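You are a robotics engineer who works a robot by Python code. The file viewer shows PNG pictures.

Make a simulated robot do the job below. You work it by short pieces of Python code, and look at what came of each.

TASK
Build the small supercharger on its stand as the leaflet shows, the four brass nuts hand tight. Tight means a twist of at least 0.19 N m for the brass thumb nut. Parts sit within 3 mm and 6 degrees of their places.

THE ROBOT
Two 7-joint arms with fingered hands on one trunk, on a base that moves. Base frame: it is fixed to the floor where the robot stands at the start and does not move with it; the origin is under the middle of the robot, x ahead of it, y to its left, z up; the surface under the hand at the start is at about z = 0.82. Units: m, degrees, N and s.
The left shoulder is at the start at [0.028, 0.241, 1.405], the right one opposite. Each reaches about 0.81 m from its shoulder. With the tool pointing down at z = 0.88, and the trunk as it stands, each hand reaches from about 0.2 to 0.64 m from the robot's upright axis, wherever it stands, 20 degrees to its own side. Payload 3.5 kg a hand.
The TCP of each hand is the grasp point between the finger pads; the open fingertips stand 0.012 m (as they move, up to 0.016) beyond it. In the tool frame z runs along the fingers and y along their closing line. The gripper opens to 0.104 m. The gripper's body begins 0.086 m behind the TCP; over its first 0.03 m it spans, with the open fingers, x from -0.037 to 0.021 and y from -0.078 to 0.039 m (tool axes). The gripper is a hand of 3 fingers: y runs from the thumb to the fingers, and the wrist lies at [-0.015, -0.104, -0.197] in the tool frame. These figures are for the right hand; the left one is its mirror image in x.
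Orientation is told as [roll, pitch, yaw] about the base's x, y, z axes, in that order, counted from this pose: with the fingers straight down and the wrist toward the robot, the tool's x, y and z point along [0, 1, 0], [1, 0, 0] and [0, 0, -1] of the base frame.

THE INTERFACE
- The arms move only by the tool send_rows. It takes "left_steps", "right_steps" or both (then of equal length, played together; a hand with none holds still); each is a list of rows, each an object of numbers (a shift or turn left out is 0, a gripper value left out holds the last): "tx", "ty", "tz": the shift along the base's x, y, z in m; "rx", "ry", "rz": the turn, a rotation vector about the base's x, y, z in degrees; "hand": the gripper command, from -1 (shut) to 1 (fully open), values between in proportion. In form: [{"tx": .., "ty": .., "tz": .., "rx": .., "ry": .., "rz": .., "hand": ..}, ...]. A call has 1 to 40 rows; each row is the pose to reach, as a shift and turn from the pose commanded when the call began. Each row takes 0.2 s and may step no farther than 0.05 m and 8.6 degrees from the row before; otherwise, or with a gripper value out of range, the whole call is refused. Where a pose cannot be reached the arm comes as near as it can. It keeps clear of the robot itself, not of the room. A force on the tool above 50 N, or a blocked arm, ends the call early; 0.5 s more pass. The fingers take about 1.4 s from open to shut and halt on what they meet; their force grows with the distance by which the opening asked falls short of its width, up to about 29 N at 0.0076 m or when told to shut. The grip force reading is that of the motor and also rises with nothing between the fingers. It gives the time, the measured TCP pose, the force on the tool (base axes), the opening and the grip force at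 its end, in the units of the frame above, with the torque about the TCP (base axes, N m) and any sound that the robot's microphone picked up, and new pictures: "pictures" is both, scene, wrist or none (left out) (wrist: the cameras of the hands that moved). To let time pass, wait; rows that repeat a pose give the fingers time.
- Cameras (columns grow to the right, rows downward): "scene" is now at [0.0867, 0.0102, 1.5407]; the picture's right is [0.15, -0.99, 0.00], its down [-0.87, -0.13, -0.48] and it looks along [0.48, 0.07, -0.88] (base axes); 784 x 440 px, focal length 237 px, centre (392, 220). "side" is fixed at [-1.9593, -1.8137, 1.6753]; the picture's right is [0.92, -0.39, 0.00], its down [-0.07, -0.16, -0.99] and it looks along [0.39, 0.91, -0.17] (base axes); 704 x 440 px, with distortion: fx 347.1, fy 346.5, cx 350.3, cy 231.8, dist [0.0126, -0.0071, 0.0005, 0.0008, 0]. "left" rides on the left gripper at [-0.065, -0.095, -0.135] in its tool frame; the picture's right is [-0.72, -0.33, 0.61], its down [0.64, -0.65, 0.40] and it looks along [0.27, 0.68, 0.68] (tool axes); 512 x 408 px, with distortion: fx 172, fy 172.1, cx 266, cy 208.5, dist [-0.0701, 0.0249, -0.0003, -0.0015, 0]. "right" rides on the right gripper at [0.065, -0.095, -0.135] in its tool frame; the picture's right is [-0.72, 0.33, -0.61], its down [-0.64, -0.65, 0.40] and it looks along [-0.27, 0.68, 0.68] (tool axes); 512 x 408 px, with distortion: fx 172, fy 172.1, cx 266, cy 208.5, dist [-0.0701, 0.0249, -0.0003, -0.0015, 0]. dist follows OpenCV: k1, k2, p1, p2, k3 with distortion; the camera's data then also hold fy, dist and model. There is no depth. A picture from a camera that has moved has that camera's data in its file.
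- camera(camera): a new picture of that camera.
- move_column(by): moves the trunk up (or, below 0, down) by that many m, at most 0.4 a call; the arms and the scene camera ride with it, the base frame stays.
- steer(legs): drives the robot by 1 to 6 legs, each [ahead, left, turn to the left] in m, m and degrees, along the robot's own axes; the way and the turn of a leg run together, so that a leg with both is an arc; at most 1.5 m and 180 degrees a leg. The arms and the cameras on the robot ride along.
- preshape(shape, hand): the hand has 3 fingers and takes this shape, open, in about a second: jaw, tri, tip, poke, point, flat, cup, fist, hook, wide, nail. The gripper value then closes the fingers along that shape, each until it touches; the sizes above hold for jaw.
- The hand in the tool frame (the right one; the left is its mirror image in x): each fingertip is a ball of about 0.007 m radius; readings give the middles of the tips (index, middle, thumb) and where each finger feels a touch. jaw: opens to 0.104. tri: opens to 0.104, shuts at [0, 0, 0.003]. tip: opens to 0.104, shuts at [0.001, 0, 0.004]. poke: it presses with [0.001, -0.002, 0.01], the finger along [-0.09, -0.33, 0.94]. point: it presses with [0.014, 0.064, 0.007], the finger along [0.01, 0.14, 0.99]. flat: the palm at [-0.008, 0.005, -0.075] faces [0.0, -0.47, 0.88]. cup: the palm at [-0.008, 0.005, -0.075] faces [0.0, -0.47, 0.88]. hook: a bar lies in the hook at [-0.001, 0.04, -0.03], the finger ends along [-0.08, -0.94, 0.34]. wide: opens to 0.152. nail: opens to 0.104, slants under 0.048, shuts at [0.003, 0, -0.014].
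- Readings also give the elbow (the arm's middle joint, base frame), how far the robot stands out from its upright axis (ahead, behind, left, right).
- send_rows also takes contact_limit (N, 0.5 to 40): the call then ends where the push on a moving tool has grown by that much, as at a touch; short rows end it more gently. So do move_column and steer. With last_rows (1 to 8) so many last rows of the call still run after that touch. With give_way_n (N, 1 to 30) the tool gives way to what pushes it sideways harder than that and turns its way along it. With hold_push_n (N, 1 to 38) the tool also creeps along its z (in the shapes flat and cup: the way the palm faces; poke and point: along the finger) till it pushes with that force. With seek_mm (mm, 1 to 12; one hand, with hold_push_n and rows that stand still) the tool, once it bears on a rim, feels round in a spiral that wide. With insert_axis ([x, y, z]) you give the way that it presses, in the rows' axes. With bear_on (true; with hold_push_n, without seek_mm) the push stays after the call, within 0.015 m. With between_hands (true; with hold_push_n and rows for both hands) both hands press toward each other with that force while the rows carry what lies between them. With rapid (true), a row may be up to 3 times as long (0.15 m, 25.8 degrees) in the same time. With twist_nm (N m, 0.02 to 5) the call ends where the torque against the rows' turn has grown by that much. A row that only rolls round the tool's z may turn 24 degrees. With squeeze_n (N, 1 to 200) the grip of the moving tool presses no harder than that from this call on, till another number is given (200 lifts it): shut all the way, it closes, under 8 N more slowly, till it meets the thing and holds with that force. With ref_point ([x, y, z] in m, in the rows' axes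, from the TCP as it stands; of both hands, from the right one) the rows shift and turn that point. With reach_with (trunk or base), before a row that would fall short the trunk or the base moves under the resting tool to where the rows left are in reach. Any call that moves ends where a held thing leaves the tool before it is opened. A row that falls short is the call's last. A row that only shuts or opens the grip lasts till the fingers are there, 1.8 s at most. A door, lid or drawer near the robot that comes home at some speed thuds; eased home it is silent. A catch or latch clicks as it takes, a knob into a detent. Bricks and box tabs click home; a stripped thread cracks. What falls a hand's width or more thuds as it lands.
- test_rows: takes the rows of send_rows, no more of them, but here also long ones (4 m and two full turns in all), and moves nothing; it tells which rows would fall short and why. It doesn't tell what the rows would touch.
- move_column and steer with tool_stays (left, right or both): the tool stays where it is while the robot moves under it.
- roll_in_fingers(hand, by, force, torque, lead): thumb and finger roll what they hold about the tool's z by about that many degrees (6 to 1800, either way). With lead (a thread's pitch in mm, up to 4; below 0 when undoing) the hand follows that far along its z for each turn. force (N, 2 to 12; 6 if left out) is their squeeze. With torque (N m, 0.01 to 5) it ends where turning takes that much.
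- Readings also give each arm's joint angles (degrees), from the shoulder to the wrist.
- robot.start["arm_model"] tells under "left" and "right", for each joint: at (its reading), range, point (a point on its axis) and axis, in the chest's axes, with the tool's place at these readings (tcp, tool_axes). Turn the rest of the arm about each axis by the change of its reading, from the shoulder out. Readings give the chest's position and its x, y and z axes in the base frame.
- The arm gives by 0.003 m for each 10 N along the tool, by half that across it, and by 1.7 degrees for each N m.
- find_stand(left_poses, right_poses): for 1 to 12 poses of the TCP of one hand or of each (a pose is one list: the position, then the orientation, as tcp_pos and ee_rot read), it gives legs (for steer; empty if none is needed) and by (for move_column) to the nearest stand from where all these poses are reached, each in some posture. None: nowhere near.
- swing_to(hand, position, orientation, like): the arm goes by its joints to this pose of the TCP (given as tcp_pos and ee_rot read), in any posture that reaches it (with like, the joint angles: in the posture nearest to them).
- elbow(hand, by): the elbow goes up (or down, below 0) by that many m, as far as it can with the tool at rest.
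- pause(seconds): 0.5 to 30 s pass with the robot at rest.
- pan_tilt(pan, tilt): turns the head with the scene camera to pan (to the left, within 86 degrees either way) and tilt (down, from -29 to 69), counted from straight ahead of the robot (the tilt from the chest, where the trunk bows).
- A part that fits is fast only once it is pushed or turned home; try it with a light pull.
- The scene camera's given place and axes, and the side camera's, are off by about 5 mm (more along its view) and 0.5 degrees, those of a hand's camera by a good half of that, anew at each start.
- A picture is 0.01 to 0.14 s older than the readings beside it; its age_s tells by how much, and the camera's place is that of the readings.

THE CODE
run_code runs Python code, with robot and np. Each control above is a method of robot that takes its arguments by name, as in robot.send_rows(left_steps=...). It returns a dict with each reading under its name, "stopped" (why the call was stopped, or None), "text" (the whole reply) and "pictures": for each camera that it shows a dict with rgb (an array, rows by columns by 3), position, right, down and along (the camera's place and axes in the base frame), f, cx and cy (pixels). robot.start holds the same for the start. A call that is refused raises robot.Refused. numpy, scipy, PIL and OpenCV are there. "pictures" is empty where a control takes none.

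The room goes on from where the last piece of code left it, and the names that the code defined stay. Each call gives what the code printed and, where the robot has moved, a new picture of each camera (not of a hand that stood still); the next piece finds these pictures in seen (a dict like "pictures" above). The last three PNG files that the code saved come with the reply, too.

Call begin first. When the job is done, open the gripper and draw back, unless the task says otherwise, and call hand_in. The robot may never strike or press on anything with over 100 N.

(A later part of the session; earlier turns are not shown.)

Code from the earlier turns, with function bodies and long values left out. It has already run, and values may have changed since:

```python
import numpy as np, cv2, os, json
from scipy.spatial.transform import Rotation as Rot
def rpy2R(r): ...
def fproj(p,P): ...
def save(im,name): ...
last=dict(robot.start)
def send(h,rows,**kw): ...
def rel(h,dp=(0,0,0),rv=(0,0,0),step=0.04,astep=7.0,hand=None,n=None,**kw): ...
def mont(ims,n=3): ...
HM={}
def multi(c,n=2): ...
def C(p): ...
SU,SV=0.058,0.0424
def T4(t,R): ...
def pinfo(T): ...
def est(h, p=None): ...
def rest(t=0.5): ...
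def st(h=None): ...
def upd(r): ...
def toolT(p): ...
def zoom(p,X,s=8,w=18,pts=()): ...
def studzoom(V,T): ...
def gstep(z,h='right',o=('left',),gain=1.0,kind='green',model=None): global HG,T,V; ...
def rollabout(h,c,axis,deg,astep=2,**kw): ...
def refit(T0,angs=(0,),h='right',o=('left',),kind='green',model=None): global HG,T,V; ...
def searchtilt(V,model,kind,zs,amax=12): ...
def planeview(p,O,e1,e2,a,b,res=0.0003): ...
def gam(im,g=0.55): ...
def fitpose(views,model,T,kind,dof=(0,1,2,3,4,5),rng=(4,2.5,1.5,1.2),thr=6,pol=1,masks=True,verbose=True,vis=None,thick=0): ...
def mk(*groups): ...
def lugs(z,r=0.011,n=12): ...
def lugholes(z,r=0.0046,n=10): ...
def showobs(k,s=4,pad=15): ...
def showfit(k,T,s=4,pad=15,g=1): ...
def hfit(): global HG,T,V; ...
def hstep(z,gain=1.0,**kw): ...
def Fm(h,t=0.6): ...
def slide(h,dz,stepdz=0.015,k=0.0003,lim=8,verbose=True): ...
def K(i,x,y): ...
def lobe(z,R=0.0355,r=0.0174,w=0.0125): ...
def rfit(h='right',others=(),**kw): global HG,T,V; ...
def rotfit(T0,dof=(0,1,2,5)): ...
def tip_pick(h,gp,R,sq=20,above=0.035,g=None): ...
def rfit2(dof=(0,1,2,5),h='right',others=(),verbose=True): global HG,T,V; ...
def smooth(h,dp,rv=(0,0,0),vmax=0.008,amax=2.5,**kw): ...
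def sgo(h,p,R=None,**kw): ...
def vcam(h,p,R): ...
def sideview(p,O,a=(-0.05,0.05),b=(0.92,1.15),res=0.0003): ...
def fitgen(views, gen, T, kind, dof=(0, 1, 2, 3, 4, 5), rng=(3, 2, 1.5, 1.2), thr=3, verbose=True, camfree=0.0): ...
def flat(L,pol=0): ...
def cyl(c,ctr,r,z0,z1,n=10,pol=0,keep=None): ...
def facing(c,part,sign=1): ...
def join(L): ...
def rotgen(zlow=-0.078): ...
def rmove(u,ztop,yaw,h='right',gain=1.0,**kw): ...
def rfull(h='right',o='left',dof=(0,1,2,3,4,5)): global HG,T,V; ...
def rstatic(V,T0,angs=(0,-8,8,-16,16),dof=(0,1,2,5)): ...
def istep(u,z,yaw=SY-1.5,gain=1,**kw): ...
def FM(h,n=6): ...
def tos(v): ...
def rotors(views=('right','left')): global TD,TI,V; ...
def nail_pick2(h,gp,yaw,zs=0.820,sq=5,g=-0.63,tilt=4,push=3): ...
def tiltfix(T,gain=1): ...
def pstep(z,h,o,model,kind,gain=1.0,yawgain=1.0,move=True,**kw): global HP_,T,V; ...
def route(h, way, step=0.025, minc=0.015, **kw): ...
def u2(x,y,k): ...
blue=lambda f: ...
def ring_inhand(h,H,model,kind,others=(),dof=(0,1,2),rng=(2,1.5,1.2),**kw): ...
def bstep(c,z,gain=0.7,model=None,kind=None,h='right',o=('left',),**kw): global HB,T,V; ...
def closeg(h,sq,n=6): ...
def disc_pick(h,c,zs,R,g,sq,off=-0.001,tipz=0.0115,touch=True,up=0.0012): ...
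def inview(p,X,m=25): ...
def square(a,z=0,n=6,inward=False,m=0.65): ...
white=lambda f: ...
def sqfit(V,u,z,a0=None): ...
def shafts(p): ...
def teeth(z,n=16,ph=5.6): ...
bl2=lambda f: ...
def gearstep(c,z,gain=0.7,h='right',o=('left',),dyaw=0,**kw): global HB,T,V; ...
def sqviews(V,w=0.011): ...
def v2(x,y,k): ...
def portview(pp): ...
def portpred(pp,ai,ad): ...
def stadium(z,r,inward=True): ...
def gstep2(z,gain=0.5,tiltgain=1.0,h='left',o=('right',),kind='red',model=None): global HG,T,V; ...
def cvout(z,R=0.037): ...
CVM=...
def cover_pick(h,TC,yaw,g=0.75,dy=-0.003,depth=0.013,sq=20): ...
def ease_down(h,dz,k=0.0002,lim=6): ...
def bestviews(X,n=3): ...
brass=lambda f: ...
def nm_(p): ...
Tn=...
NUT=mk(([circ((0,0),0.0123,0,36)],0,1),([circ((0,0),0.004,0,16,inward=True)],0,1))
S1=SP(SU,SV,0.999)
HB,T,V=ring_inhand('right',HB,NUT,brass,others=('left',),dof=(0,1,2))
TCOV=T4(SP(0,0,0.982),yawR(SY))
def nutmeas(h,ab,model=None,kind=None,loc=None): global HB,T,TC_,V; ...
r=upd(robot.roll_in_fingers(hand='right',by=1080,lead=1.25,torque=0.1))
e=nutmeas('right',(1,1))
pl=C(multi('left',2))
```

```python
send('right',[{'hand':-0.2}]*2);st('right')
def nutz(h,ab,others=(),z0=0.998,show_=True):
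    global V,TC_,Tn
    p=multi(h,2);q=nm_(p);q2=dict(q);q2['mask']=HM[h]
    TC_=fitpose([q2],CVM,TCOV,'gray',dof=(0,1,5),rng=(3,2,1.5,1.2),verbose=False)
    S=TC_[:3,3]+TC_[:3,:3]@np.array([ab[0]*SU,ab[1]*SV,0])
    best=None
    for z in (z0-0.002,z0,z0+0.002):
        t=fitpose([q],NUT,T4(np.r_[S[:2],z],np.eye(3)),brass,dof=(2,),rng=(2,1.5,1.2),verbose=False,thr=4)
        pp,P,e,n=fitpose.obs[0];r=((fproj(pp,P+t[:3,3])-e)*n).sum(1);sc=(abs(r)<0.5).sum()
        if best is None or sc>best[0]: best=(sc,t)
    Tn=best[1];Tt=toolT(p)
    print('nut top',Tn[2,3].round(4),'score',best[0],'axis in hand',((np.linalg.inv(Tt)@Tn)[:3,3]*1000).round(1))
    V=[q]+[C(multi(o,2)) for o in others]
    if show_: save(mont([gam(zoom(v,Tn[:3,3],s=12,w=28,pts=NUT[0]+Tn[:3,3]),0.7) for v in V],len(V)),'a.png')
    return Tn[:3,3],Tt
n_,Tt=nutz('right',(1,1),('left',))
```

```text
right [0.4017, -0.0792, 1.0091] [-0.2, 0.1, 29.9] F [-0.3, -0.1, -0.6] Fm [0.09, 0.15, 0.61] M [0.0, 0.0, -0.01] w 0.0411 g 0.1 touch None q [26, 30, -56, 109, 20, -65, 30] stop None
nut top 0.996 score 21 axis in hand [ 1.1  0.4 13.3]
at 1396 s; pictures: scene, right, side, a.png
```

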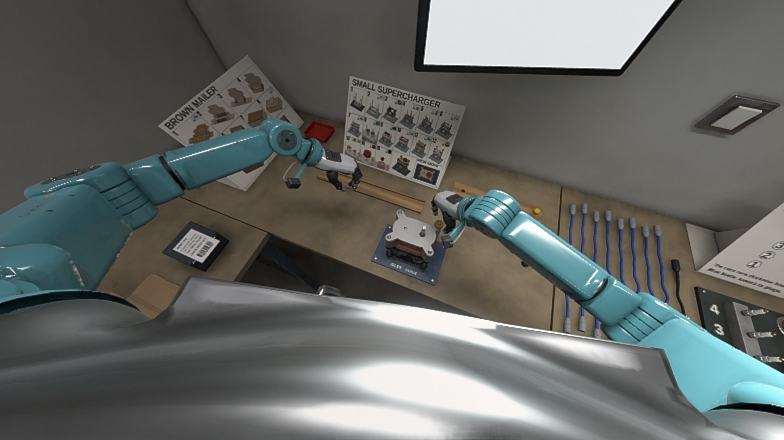

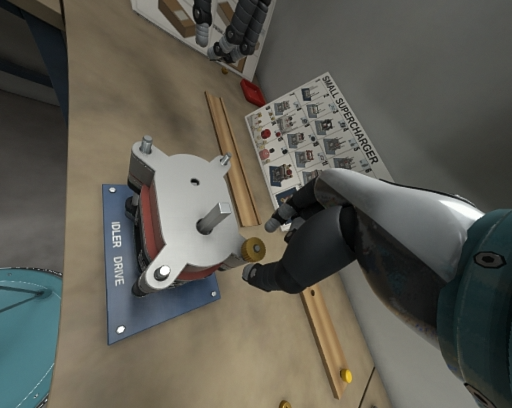

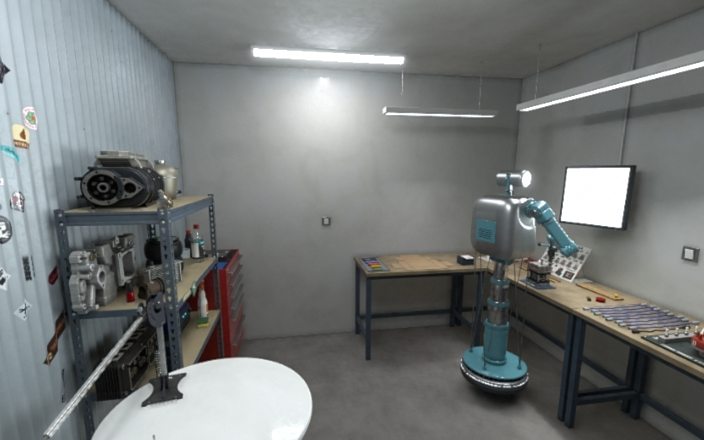

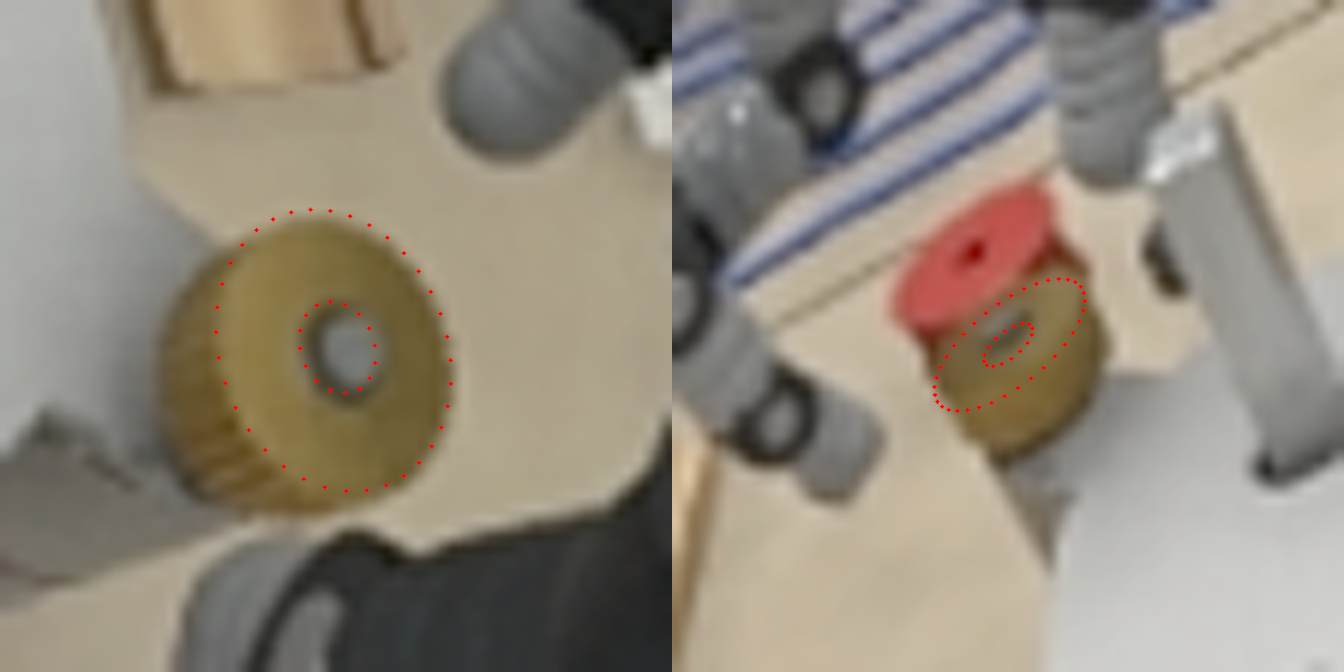

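```python
def regrip(h,ab,yaw,dz=-0.0015,z0=0.996):
    n_,Tt=nutz(h,ab,z0=z0,show_=False)
    R=rpy2R([0,0,yaw]);sx=1 if h=='right' else -1
    for i in range(3):
        t,A=est(h);Tt=toolT(multi(h,1))
        e=np.r_[n_[:2],z0+dz]-R[:,0]*0.0003*sx-Tt[:3,3];er=Rot.from_matrix(R@Tt[:3,:3].T).as_rotvec(degrees=True)
        if np.linalg.norm(e)<0.0006: break
        rel(h,e*(1 if i==0 else 0.7),er,step=0.004,contact_limit=5)
        if last['stopped']: break
    print('regrip err',(e*1000).round(1));st(h)
def roll(h,by,torque,lead=1.25,force=6):
    kw=dict(hand=h,by=by,torque=torque,force=force)
    if lead: kw['lead']=lead
    r=upd(robot.roll_in_fingers(**kw));st(h);return r
regrip('right',(1,1),30)
r=roll('right',360,0.1)
n_,Tt=nutz('right',(1,1),('left',),z0=0.996)
```

```text
nut top 0.996 score 20 axis in hand [ 1.1  0.4 13.3]
regrip err [-1.8  0.5  0.1]
right [0.3997, -0.0779, 0.9952] [0.4, -0.1, 29.9] F [0.7, 0.6, 0.1] Fm None M [0.03, 0.02, 0.03] w 0.0411 g 0.0 touch None q [25, 30, -56, 107, 18, -62, 30] stop None
>> fingers rolled: 118.0 | strokes: 3 | stopped: the grip shut on nothing
right [0.3993, -0.0764, 1.0094] [0.3, -0.1, 29.9] F [0.8, 0.9, 1.1] Fm [-0.88, 0.22, 10.54] M [-0.02, 0.07, 0.02] w 0.0003 g 6.9 touch None q [26, 30, -55, 109, 19, -65, 31] stop the grip shut on nothing
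nut top 0.9921 score 9 axis in hand [-2.6  2.1 17.8]
at 1413 s; pictures: scene, right, side, a.png
```

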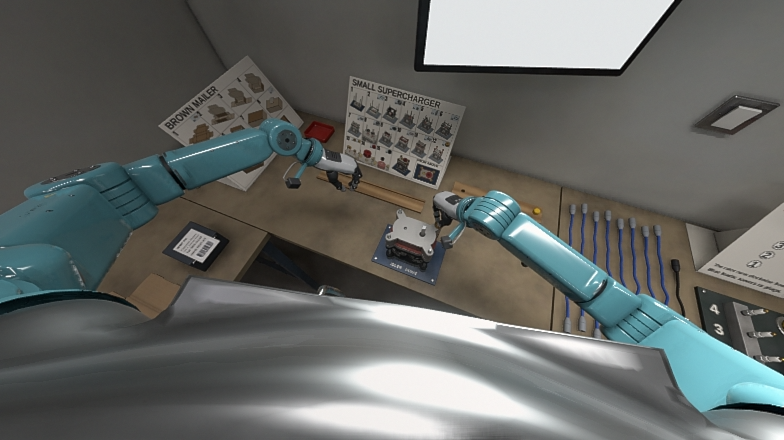

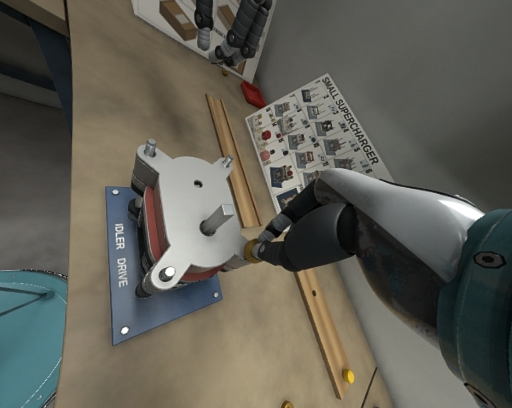

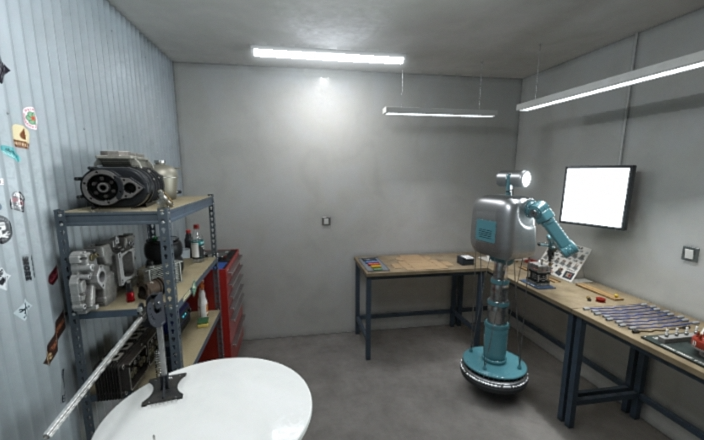

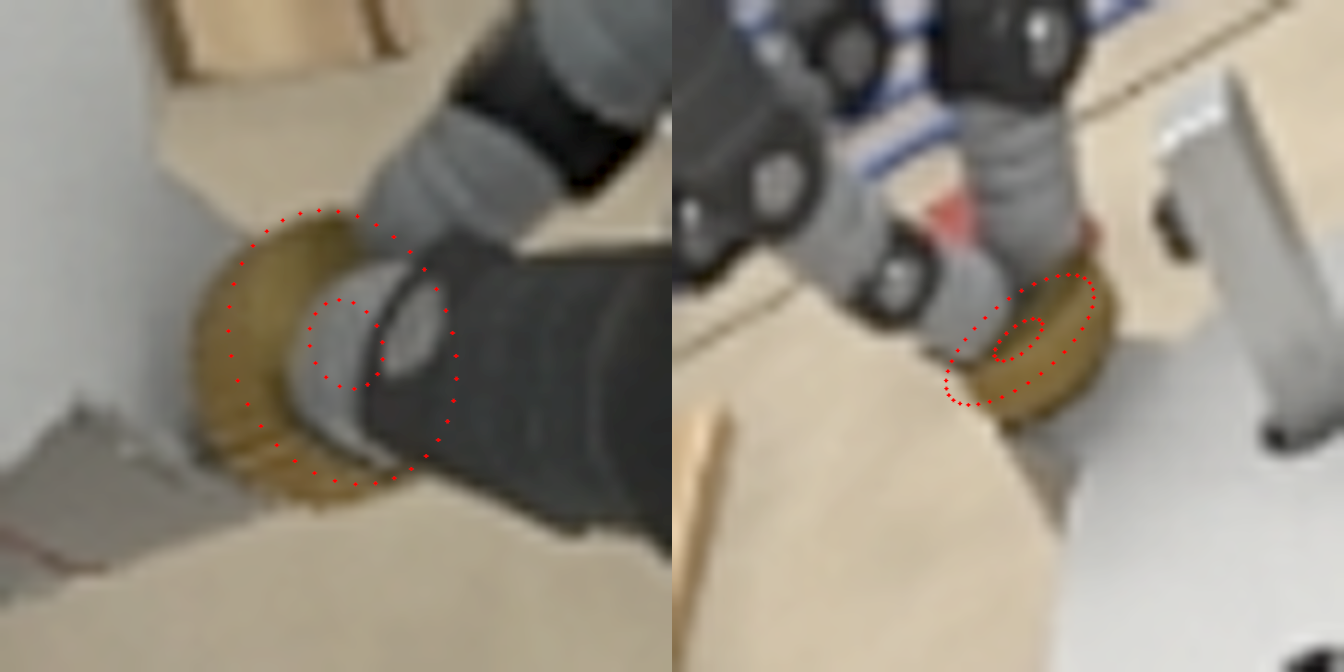

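```python
print(r['text'])
send('right',[{'hand':-0.2}]*2);st('right')
n_,Tt=nutz('right',(1,1),('left',),z0=0.996)
pl=C(multi('left',4));ps=multi('scene',3)
save(mont([gam(sideview(pl,S1,(-0.025,0.025),(0.965,1.01),0.0001),0.7),gam(sideview(V[0],S1,(-0.025,0.025),(0.965,1.01),0.0001),0.7)],2),'b.png')
```

```text
time: 1413.1
left_tcp_pos: [0.4585, 0.1916, 1.0319]
left_ee_rot: [0.1, 0.1, -64.8]
left_wrist_force: [-0.2, -0.7, 0.7]
left_mean force: [-0.07, 0.14, -0.06]
left_moment: [-0.01, -0.03, -0.01]
left_width: 0.0077
left_finger_force: 0.1
left_shape: jaw
left_fingertips: [[-0.0064, 0.0108, 0.0039], [0.0114, 0.0113, 0.0028], [0.0008, -0.0124, 0.0028]]
left_joint angles: [50.1, 47.1, -69.2, 88.9, 83.8, -46.8, -35.3]
left_elbow: [0.2033, 0.4441, 1.2914]
right_tcp_pos: [0.3993, -0.0764, 1.0094]
right_ee_rot: [0.3, -0.1, 29.9]
right_wrist_force: [0.8, 0.9, 1.1]
right_mean force: [-0.88, 0.22, 10.54]
right_moment: [-0.02, 0.07, 0.02]
right_width: 0.0003
right_finger_force: 6.9
right_shape: tip
right_fingertips: [[0.0018, 0.0092, 0.0034], [-0.009, -0.0032, -0.0464], [0.0005, -0.0046, 0.0026]]
right_joint angles: [25.5, 29.7, -55.3, 109.4, 19.3, -65.1, 30.6]
right_elbow: [0.1528, -0.3698, 1.1925]
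trunk travel left (down, up): [-0.528, 0.226]
robot x, y, heading: [0.002, -0.0014, -0.1]
stands out: [0.5, 0.24, 0.516, 0.441]
chest position: [0.0051, -0.0003, 1.4345]
chest axes: [[0.9999, 0.0, -0.0155], [0.0, 1.0, 0.0001], [0.0155, -0.0001, 0.9999]]
head pan, tilt: [8.8, 61.3]
fingers rolled: 118.0
strokes: 3
stopped: the grip shut on nothing
right [0.3998, -0.0763, 1.0094] [0.3, -0.1, 29.9] F [-0.3, 1.2, -0.1] Fm [0.02, -0.02, -0.03] M [0.06, -0.02, 0.01] w 0.0397 g 0.1 touch None q [26, 30, -55, 109, 19, -65, 31] stop None
nut top 0.9961 score 20 axis in hand [-2.3  1.  13.9]
at 1415 s; pictures: scene, right, side, a.png, b.png
```

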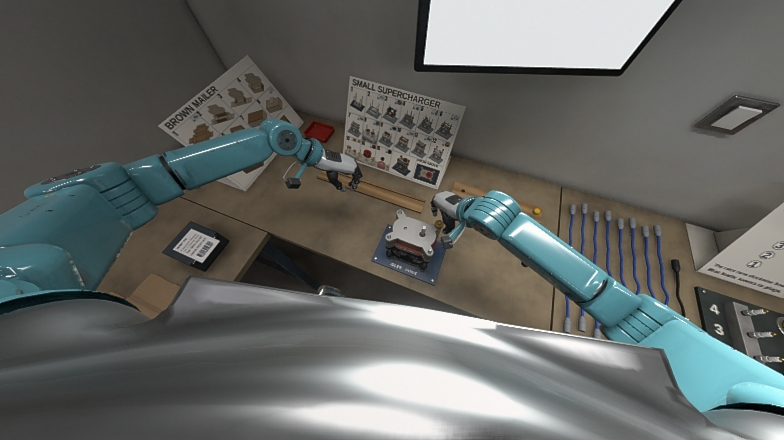

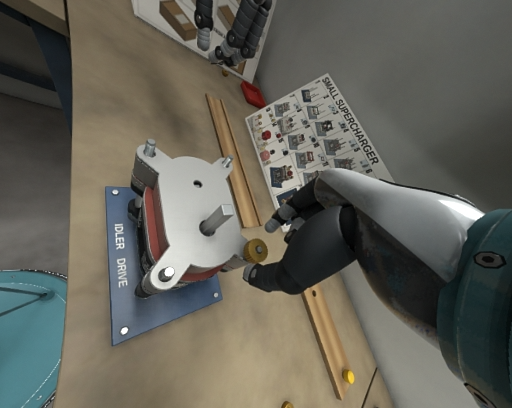

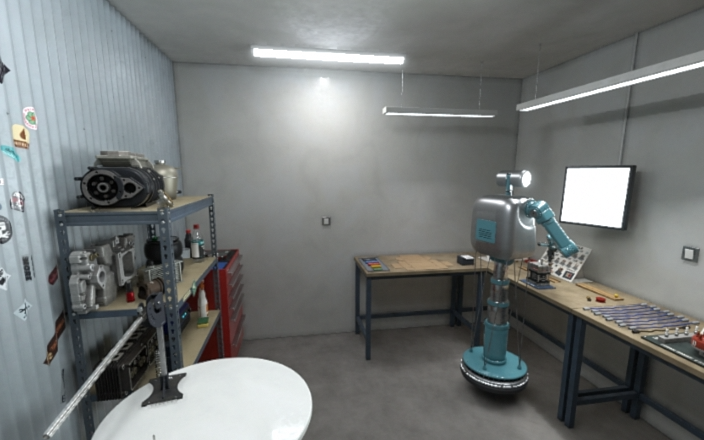

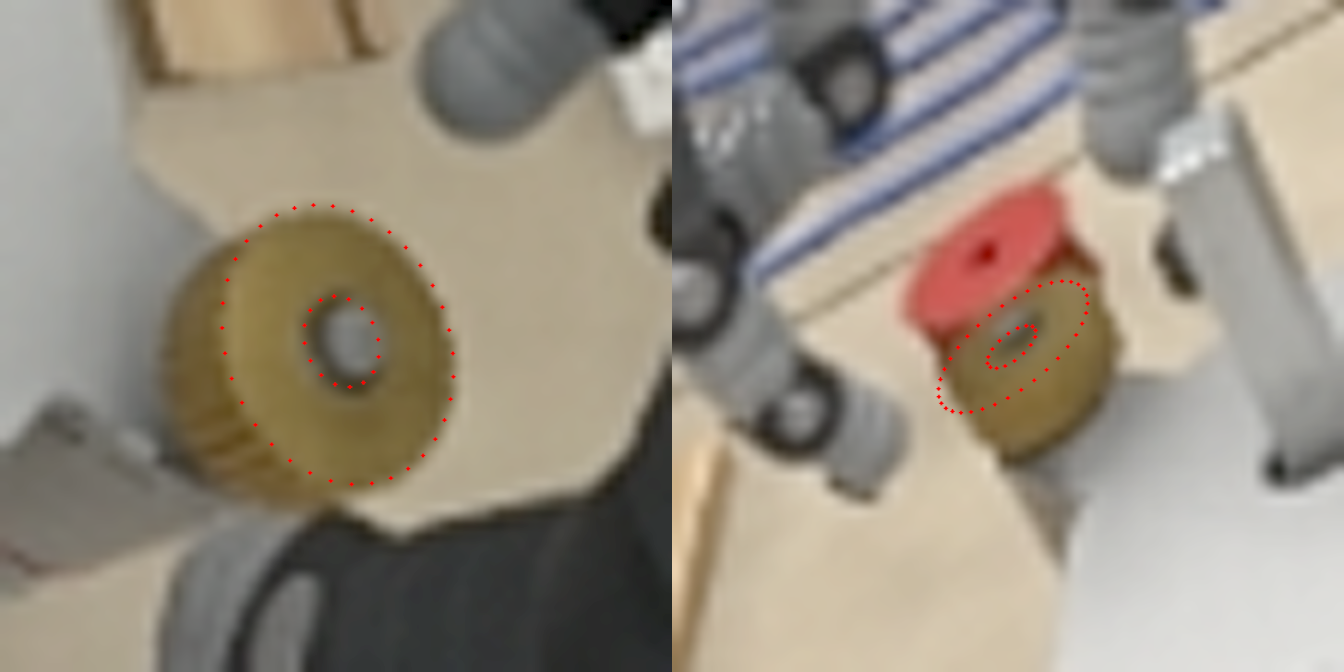

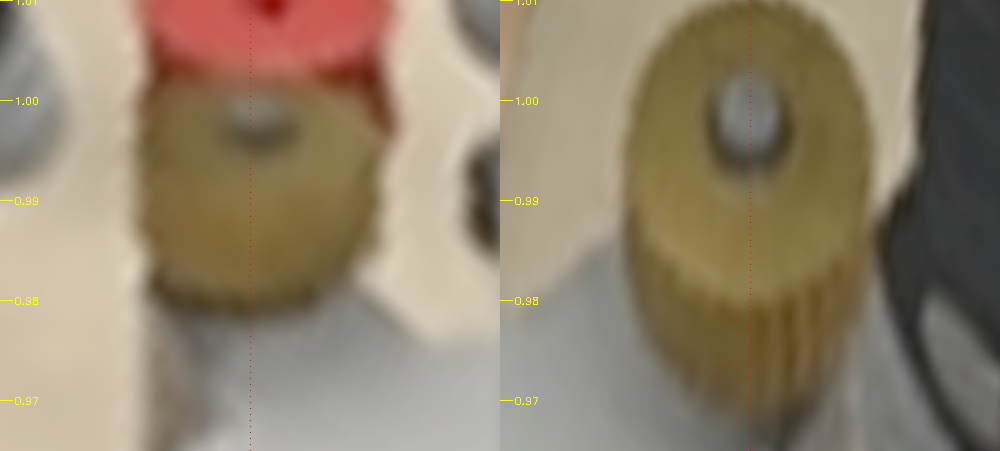

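```python
regrip('right',(1,1),30,dz=-0.002)
send('right',[{'hand':-1}]*2,squeeze_n=6);st('right');print(last['right_fingertips'])
for i in range(3):
    send('right',[{}]*2);st('right')
print(last['right_fingertips'])
```

```text
nut top 0.9962 score 19 axis in hand [-2.3  0.9 13.8]
regrip err [-0.1 -0.3 -0.3]
right [0.4018, -0.0784, 0.9952] [-0.3, 0.1, 29.9] F [1.0, 0.1, -0.1] Fm None M [-0.03, -0.02, 0.01] w 0.0397 g 0.1 touch None q [25, 29, -56, 107, 18, -63, 30] stop None
right [0.4058, -0.0755, 1.0007] [0.0, -0.4, 30.2] F [1.3, 2.8, 8.2] Fm [0.68, 0.91, 3.73] M [0.02, 0.03, 0.07] w 0.0047 g 6.2 touch [[0.0006, 0.0076, 0.0048], None, [-0.0023, -0.014, 0.0028]] q [25, 29, -56, 107, 18, -63, 30] stop None
[[0.001, 0.0095, 0.0044], [-0.0092, -0.0036, -0.0493], [-0.0038, -0.0173, 0.0028]]
right [0.404, -0.0773, 0.9996] [0.0, -0.5, 30.3] F [3.1, 4.8, 6.7] Fm [2.36, 3.81, 6.17] M [0.45, -0.19, 0.1] w 0.0041 g 5.7 touch [[0.0009, 0.0072, 0.0052], None, [-0.0026, -0.0151, 0.0038]] q [25, 29, -56, 107, 18, -63, 30] stop None
right [0.4042, -0.0774, 0.9997] [0.0, -0.6, 30.3] F [3.7, 3.8, 7.0] Fm [2.79, 4.21, 5.43] M [0.44, -0.24, 0.15] w 0.0041 g 5.8 touch [[0.001, 0.0078, 0.0056], None, [-0.0031, -0.0154, 0.0043]] q [25, 29, -56, 107, 18, -63, 30] stop None
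right [0.4042, -0.0774, 0.9997] [0.0, -0.6, 30.3] F [4.6, 4.4, 6.5] Fm [3.09, 3.58, 5.73] M [0.39, -0.26, 0.13] w 0.0041 g 6.1 touch [[0.0007, 0.0078, 0.0049], None, [-0.0037, -0.0146, 0.0043]] q [25, 29, -56, 107, 18, -63, 30] stop None
[[0.0007, 0.0089, 0.005], [-0.0079, -0.0018, -0.058], [-0.0039, -0.0168, 0.0038]]
at 1421 s; pictures: scene, right, side
```

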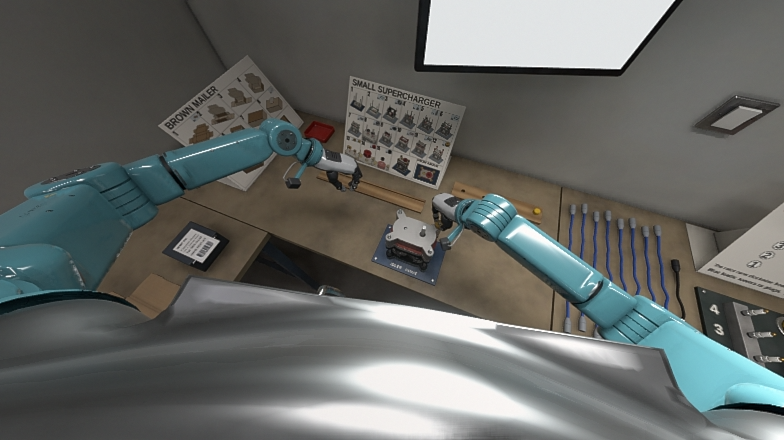

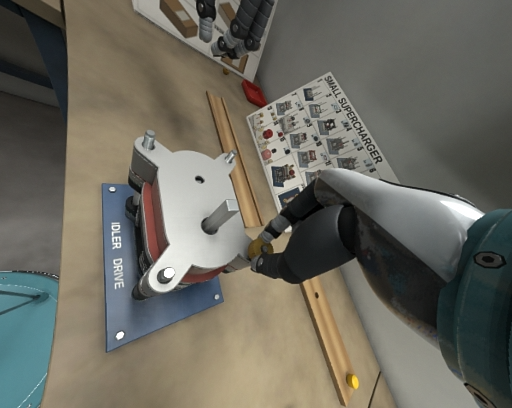

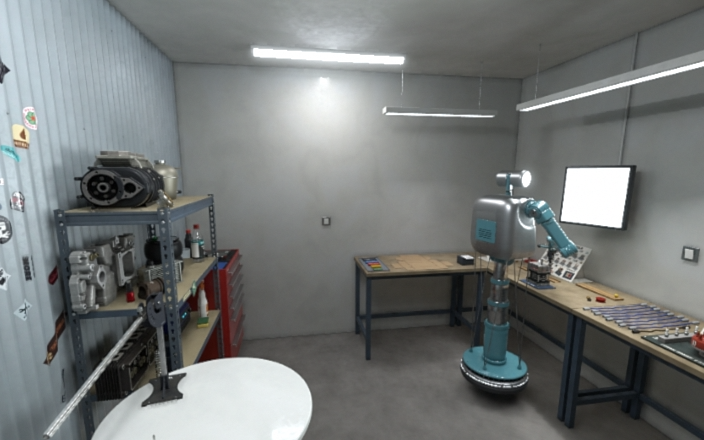

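```python
send('right',[{'hand':-0.3}]*2);st('right')
regrip('right',(1,1),30,dz=-0.003)
for g in (-0.42,-0.5,-0.57):
    send('right',[{'hand':g}]*3,squeeze_n=15);st('right');print(g,last['right_fingertips'])
    if last['right_width']<0.016: break
```

```text
right [0.4037, -0.0741, 1.0006] [0.1, -0.8, 30.4] F [0.2, 0.6, -0.5] Fm [0.54, -0.82, 6.63] M [0.01, -0.01, 0.01] w 0.0384 g 0.0 touch None q [25, 29, -56, 107, 18, -62, 30] stop None
nut top 0.9964 score 25 axis in hand [-2.5 -4.4  4. ]
regrip err [-0.5  0.1  2.2]
right [0.4007, -0.0797, 0.9926] [0.1, 0.1, 29.9] F [0.3, 0.6, 1.0] Fm None M [0.01, 0.0, 0.0] w 0.0362 g 0.0 touch None q [24, 29, -56, 107, 18, -62, 30] stop None
right [0.4009, -0.0799, 0.9927] [0.1, 0.1, 29.9] F [0.4, -0.5, 0.8] Fm [0.2, -0.29, 0.05] M [-0.01, -0.01, -0.03] w 0.0302 g 0.0 touch None q [24, 30, -55, 107, 18, -62, 30] stop None
-0.42 [[-0.0001, 0.0212, 0.0045], [-0.0092, -0.0044, -0.0464], [0.0003, -0.0227, 0.0022]]
right [0.4008, -0.0799, 0.9926] [0.1, 0.1, 29.9] F [0.0, 0.2, 0.2] Fm [0.05, -0.25, 0.11] M [0.0, 0.0, 0.0] w 0.029 g 0.0 touch None q [24, 30, -56, 107, 18, -62, 30] stop None
-0.5 [[0.0, 0.0191, 0.0044], [-0.0092, -0.0044, -0.0464], [0.0001, -0.0201, 0.0029]]
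right [0.4019, -0.0791, 0.9971] [0.3, -0.1, 30.0] F [-0.5, -1.1, 8.5] Fm [0.29, 0.55, 3.63] M [0.06, 0.04, 0.03] w 0.0214 g 2.4 touch None q [24, 30, -55, 107, 19, -62, 30] stop None
-0.57 [[0.0013, 0.0162, 0.0029], [-0.0079, -0.0023, -0.0526], [-0.0016, -0.0158, 0.0018]]
at 1429 s; pictures: scene, right, side
```

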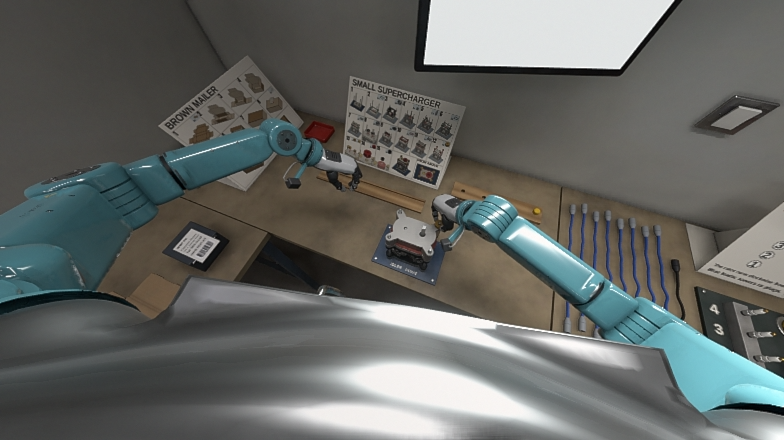

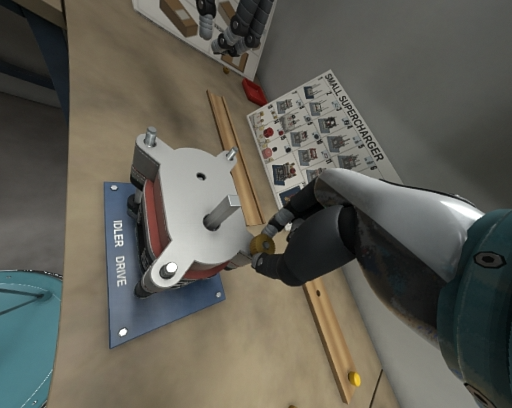

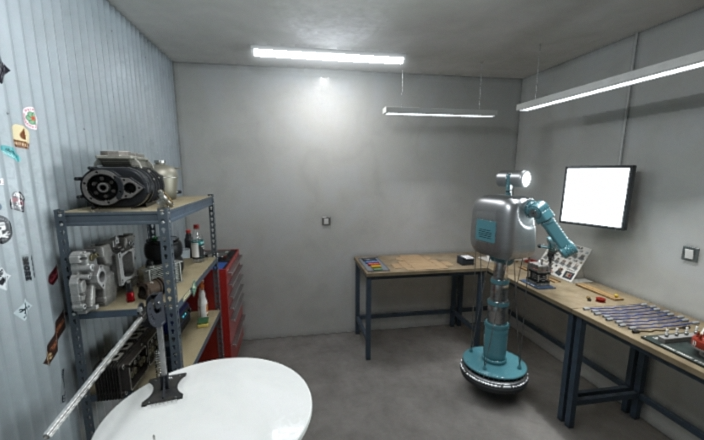

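```python
for i in range(6):
    send('right',[{}]);st('right');print(last['right_fingertips'])
ims=[]
for i in range(3):
    p=upd(robot.camera(camera='right')) if False else multi('right',1)
    ims.append(gam(zoom(C(p),S1,s=10,w=28),0.7));rest(0.5)
save(mont(ims),'a.png')
```

```text
right [0.4011, -0.0796, 0.9931] [0.2, -0.1, 30.0] F [1.3, 0.5, 2.4] Fm [0.25, 0.38, 4.17] M [-0.01, 0.07, -0.02] w 0.0214 g 1.1 touch None q [24, 30, -55, 107, 18, -62, 30] stop None
[[0.0012, 0.017, 0.0043], [-0.0089, -0.0033, -0.0531], [0.0001, -0.0168, 0.0031]]
right [0.402, -0.0813, 0.9908] [0.1, 0.1, 29.9] F [0.5, -0.3, 0.9] Fm [1.12, -0.05, 2.26] M [-0.01, -0.04, 0.01] w 0.0217 g 0.1 touch None q [24, 30, -55, 107, 18, -62, 30] stop None
[[-0.0002, 0.0187, 0.0045], [-0.0081, -0.0047, -0.0508], [0.0009, -0.0181, 0.0032]]
right [0.4021, -0.0812, 0.9911] [0.1, 0.0, 29.9] F [1.0, -1.2, 1.0] Fm [0.68, 0.09, 0.84] M [0.01, -0.02, -0.04] w 0.0218 g 0.8 touch None q [24, 30, -55, 107, 18, -62, 30] stop None
[[-0.0002, 0.0187, 0.0045], [-0.0075, -0.0044, -0.0488], [0.0002, -0.0183, 0.0037]]
right [0.4021, -0.081, 0.9911] [0.1, 0.0, 29.9] F [0.9, 1.3, -0.2] Fm [1.25, -0.06, 0.66] M [0.0, 0.05, -0.01] w 0.0218 g 0.8 touch None q [24, 30, -55, 107, 18, -62, 30] stop None
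[[-0.0002, 0.0187, 0.0045], [-0.0097, -0.0028, -0.0483], [0.0002, -0.0183, 0.0037]]
right [0.4017, -0.081, 0.9908] [0.1, 0.1, 30.0] F [-0.7, 0.3, 0.3] Fm [0.41, 0.1, 0.0] M [0.02, 0.01, 0.01] w 0.0196 g 0.8 touch [[-0.0017, 0.0128, 0.0046], None, [0.0007, -0.0101, 0.0033]] q [24, 29, -56, 107, 18, -62, 30] stop None
[[-0.0002, 0.0187, 0.0045], [-0.0086, -0.0048, -0.0479], [0.0001, -0.0175, 0.0038]]
right [0.4017, -0.081, 0.9909] [0.1, 0.0, 30.0] F [1.1, -0.6, -0.1] Fm [0.09, -0.61, 0.77] M [0.01, 0.02, 0.03] w 0.0191 g 0.4 touch [[-0.001, 0.013, 0.0034], None, [0.0016, -0.0093, 0.0028]] q [24, 30, -56, 107, 18, -62, 30] stop None
[[-0.0002, 0.0187, 0.0045], [-0.0086, -0.0048, -0.0479], [0.0001, -0.0175, 0.0038]]
at 1434 s; pictures: scene, right, side, a.png
```

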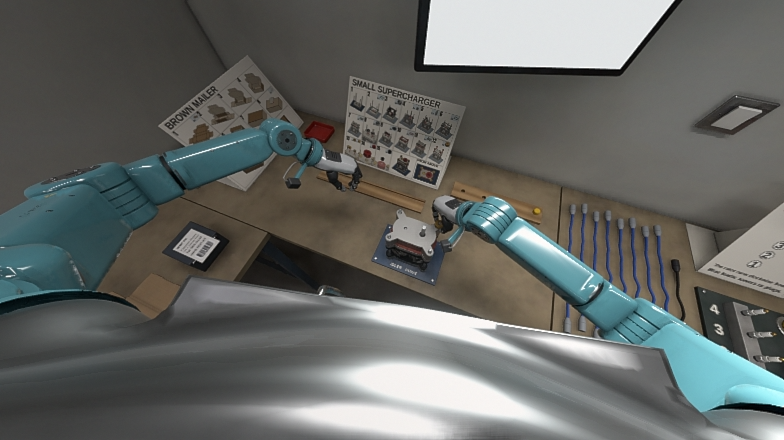

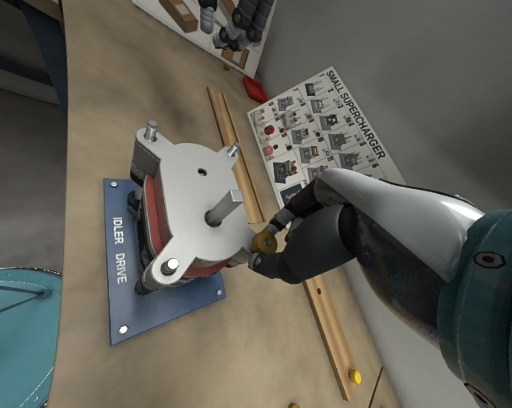

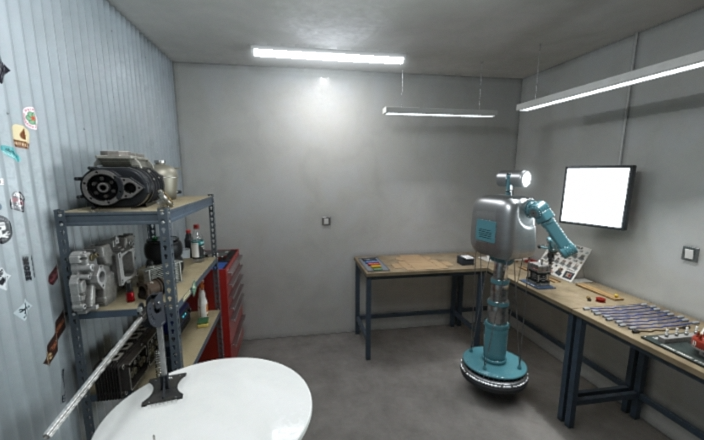

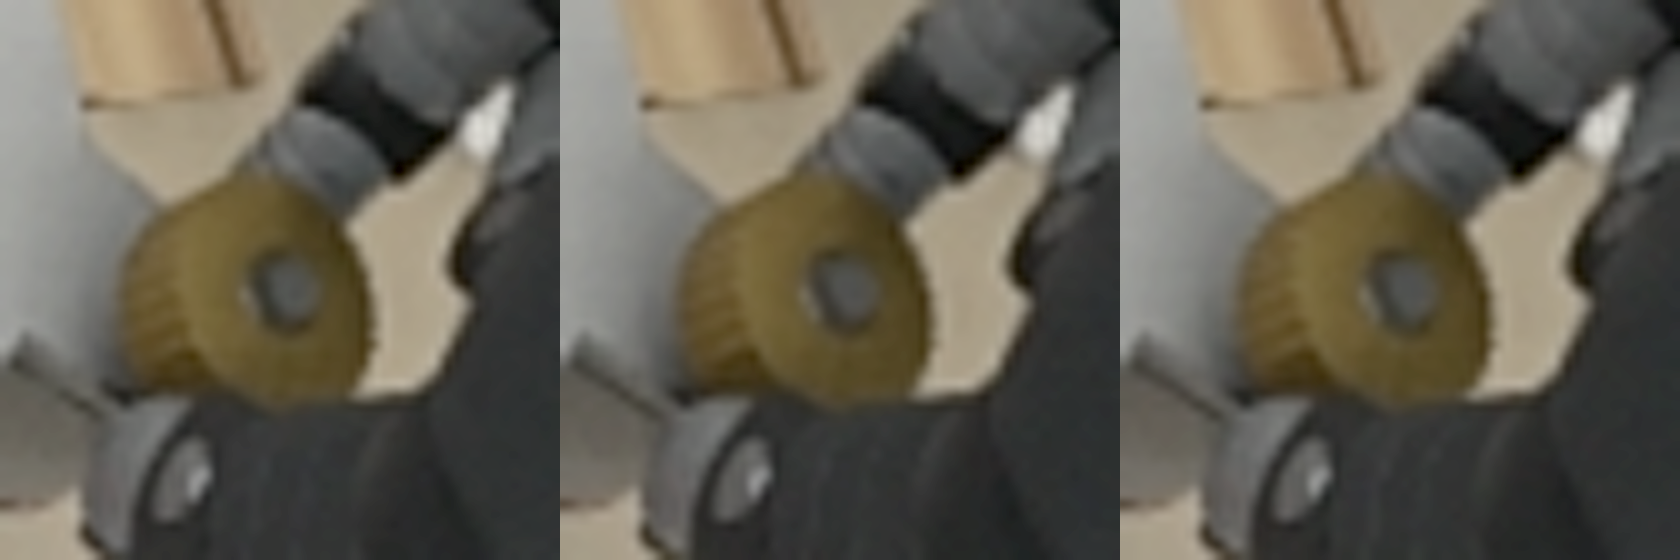

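```python
r=roll('right',90,0.08,lead=None,force=5);print(last['right_fingertips'])
n_,Tt=nutz('right',(1,1),('left',),z0=0.996)
```

```text
>> stops so far: 1, the hardest at 61 N | stopped: the force on the tool passed its limit at 61 N (the readings are from after the stop); the commanded pose is now the measured one | fingers rolled: 72.0 | strokes: 2
right [0.4042, -0.0786, 1.0084] [0.3, -0.6, 29.7] F [0.0, -0.1, 0.3] Fm [0.13, -0.11, 11.41] M [0.02, -0.01, 0.0] w 0.0053 g 29.3 touch None q [25, 30, -55, 109, 19, -64, 30] stop the force on the tool passed its limit at 61 N (the readings are from after the stop); the commanded pose is now the measured one
[[0.0052, -0.0125, -0.0072], [-0.0091, -0.0024, -0.0534], [-0.0043, 0.0123, -0.0072]]
nut top 0.9965 score 7 axis in hand [ 1.1  0.7 11.7]
at 1441 s; hardest force stop 61 N; pictures: scene, right, side, a.png
```

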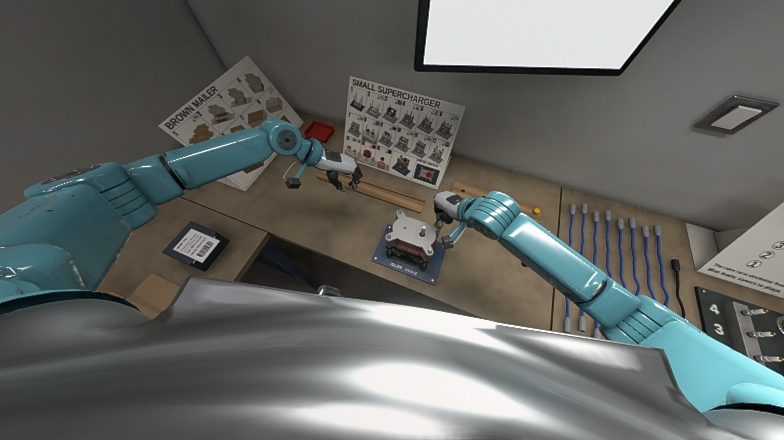

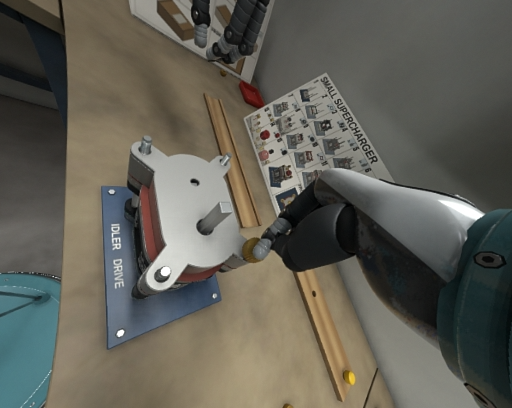

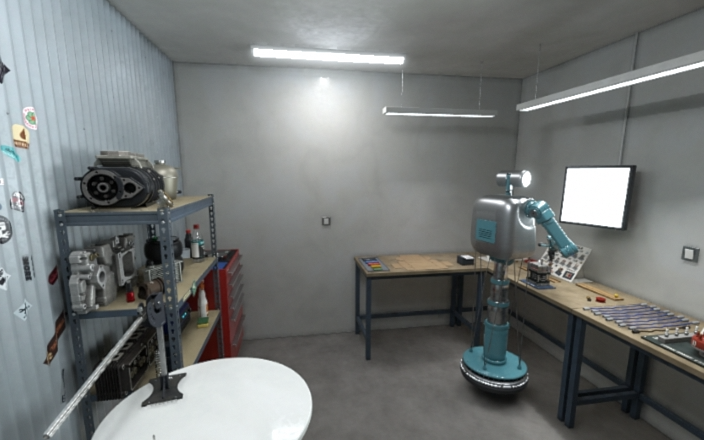

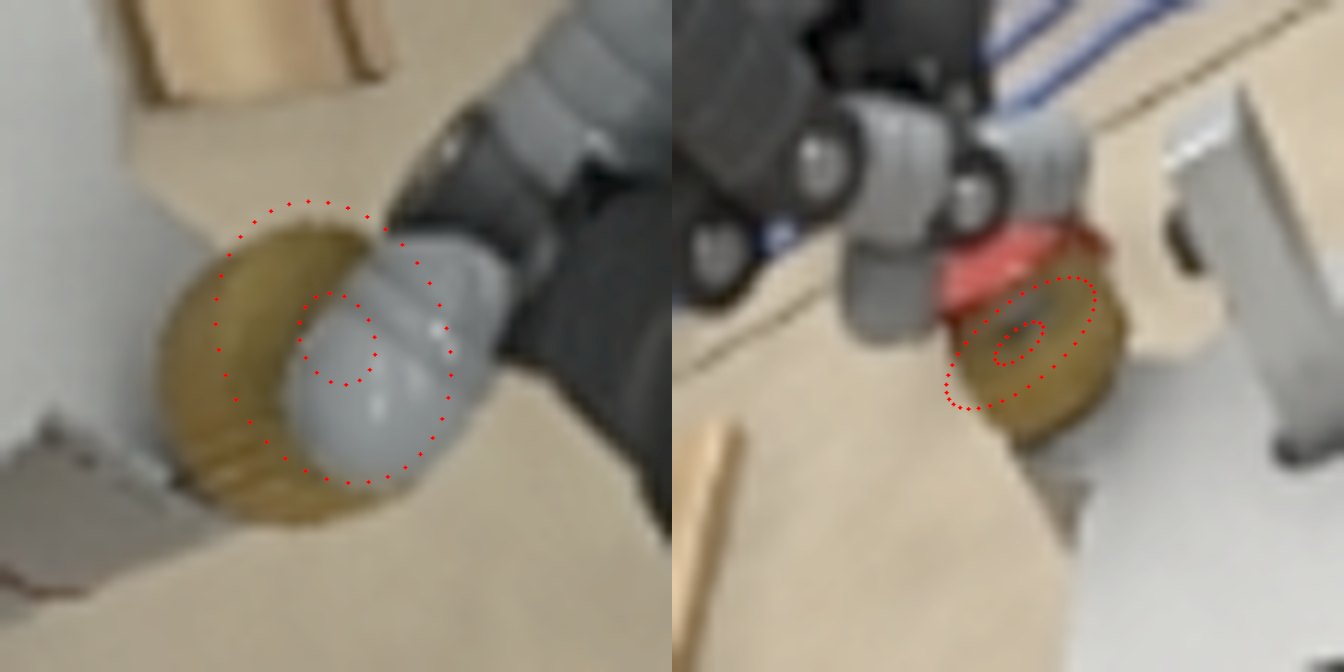

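```python
rel('right',[0,0,0.012],step=0.006,contact_limit=8);st('right')
send('right',[{'hand':-0.2}]*3,squeeze_n=10);st('right');print(last['right_fingertips'])
rel('right',[0,0,-0.008],step=0.004,contact_limit=4)
n_,Tt=nutz('right',(1,1),('left',),z0=0.996)
print(pinfo(TC_))
```

```text
>> stops so far: 1, the hardest at 61 N
right [0.4065, -0.0794, 1.0188] [0.2, -0.6, 29.7] F [0.7, 0.4, -0.6] Fm None M [0.02, 0.0, -0.01] w 0.0001 g 17.9 touch None q [26, 30, -54, 110, 20, -66, 30] stop None
>> stops so far: 1, the hardest at 61 N
right [0.4064, -0.0793, 1.0188] [0.2, -0.6, 29.7] F [-0.3, 0.3, -0.1] Fm [-0.07, 0.17, -0.03] M [-0.03, -0.05, 0.02] w 0.0406 g 0.2 touch None q [26, 30, -54, 110, 20, -66, 30] stop None
[[0.0006, 0.0272, 0.0039], [-0.0085, -0.004, -0.047], [-0.0009, -0.0286, 0.0029]]
>> stops so far: 1, the hardest at 61 N
nut top 0.9957 score 15 axis in hand [ 1.3 -1.2 16. ]
pos [ 0.3751 -0.0123  0.982 ] yaw -12.86 tilt(x,y) 0.00 0.00
at 1444 s; pictures: scene, right, side, a.png
```

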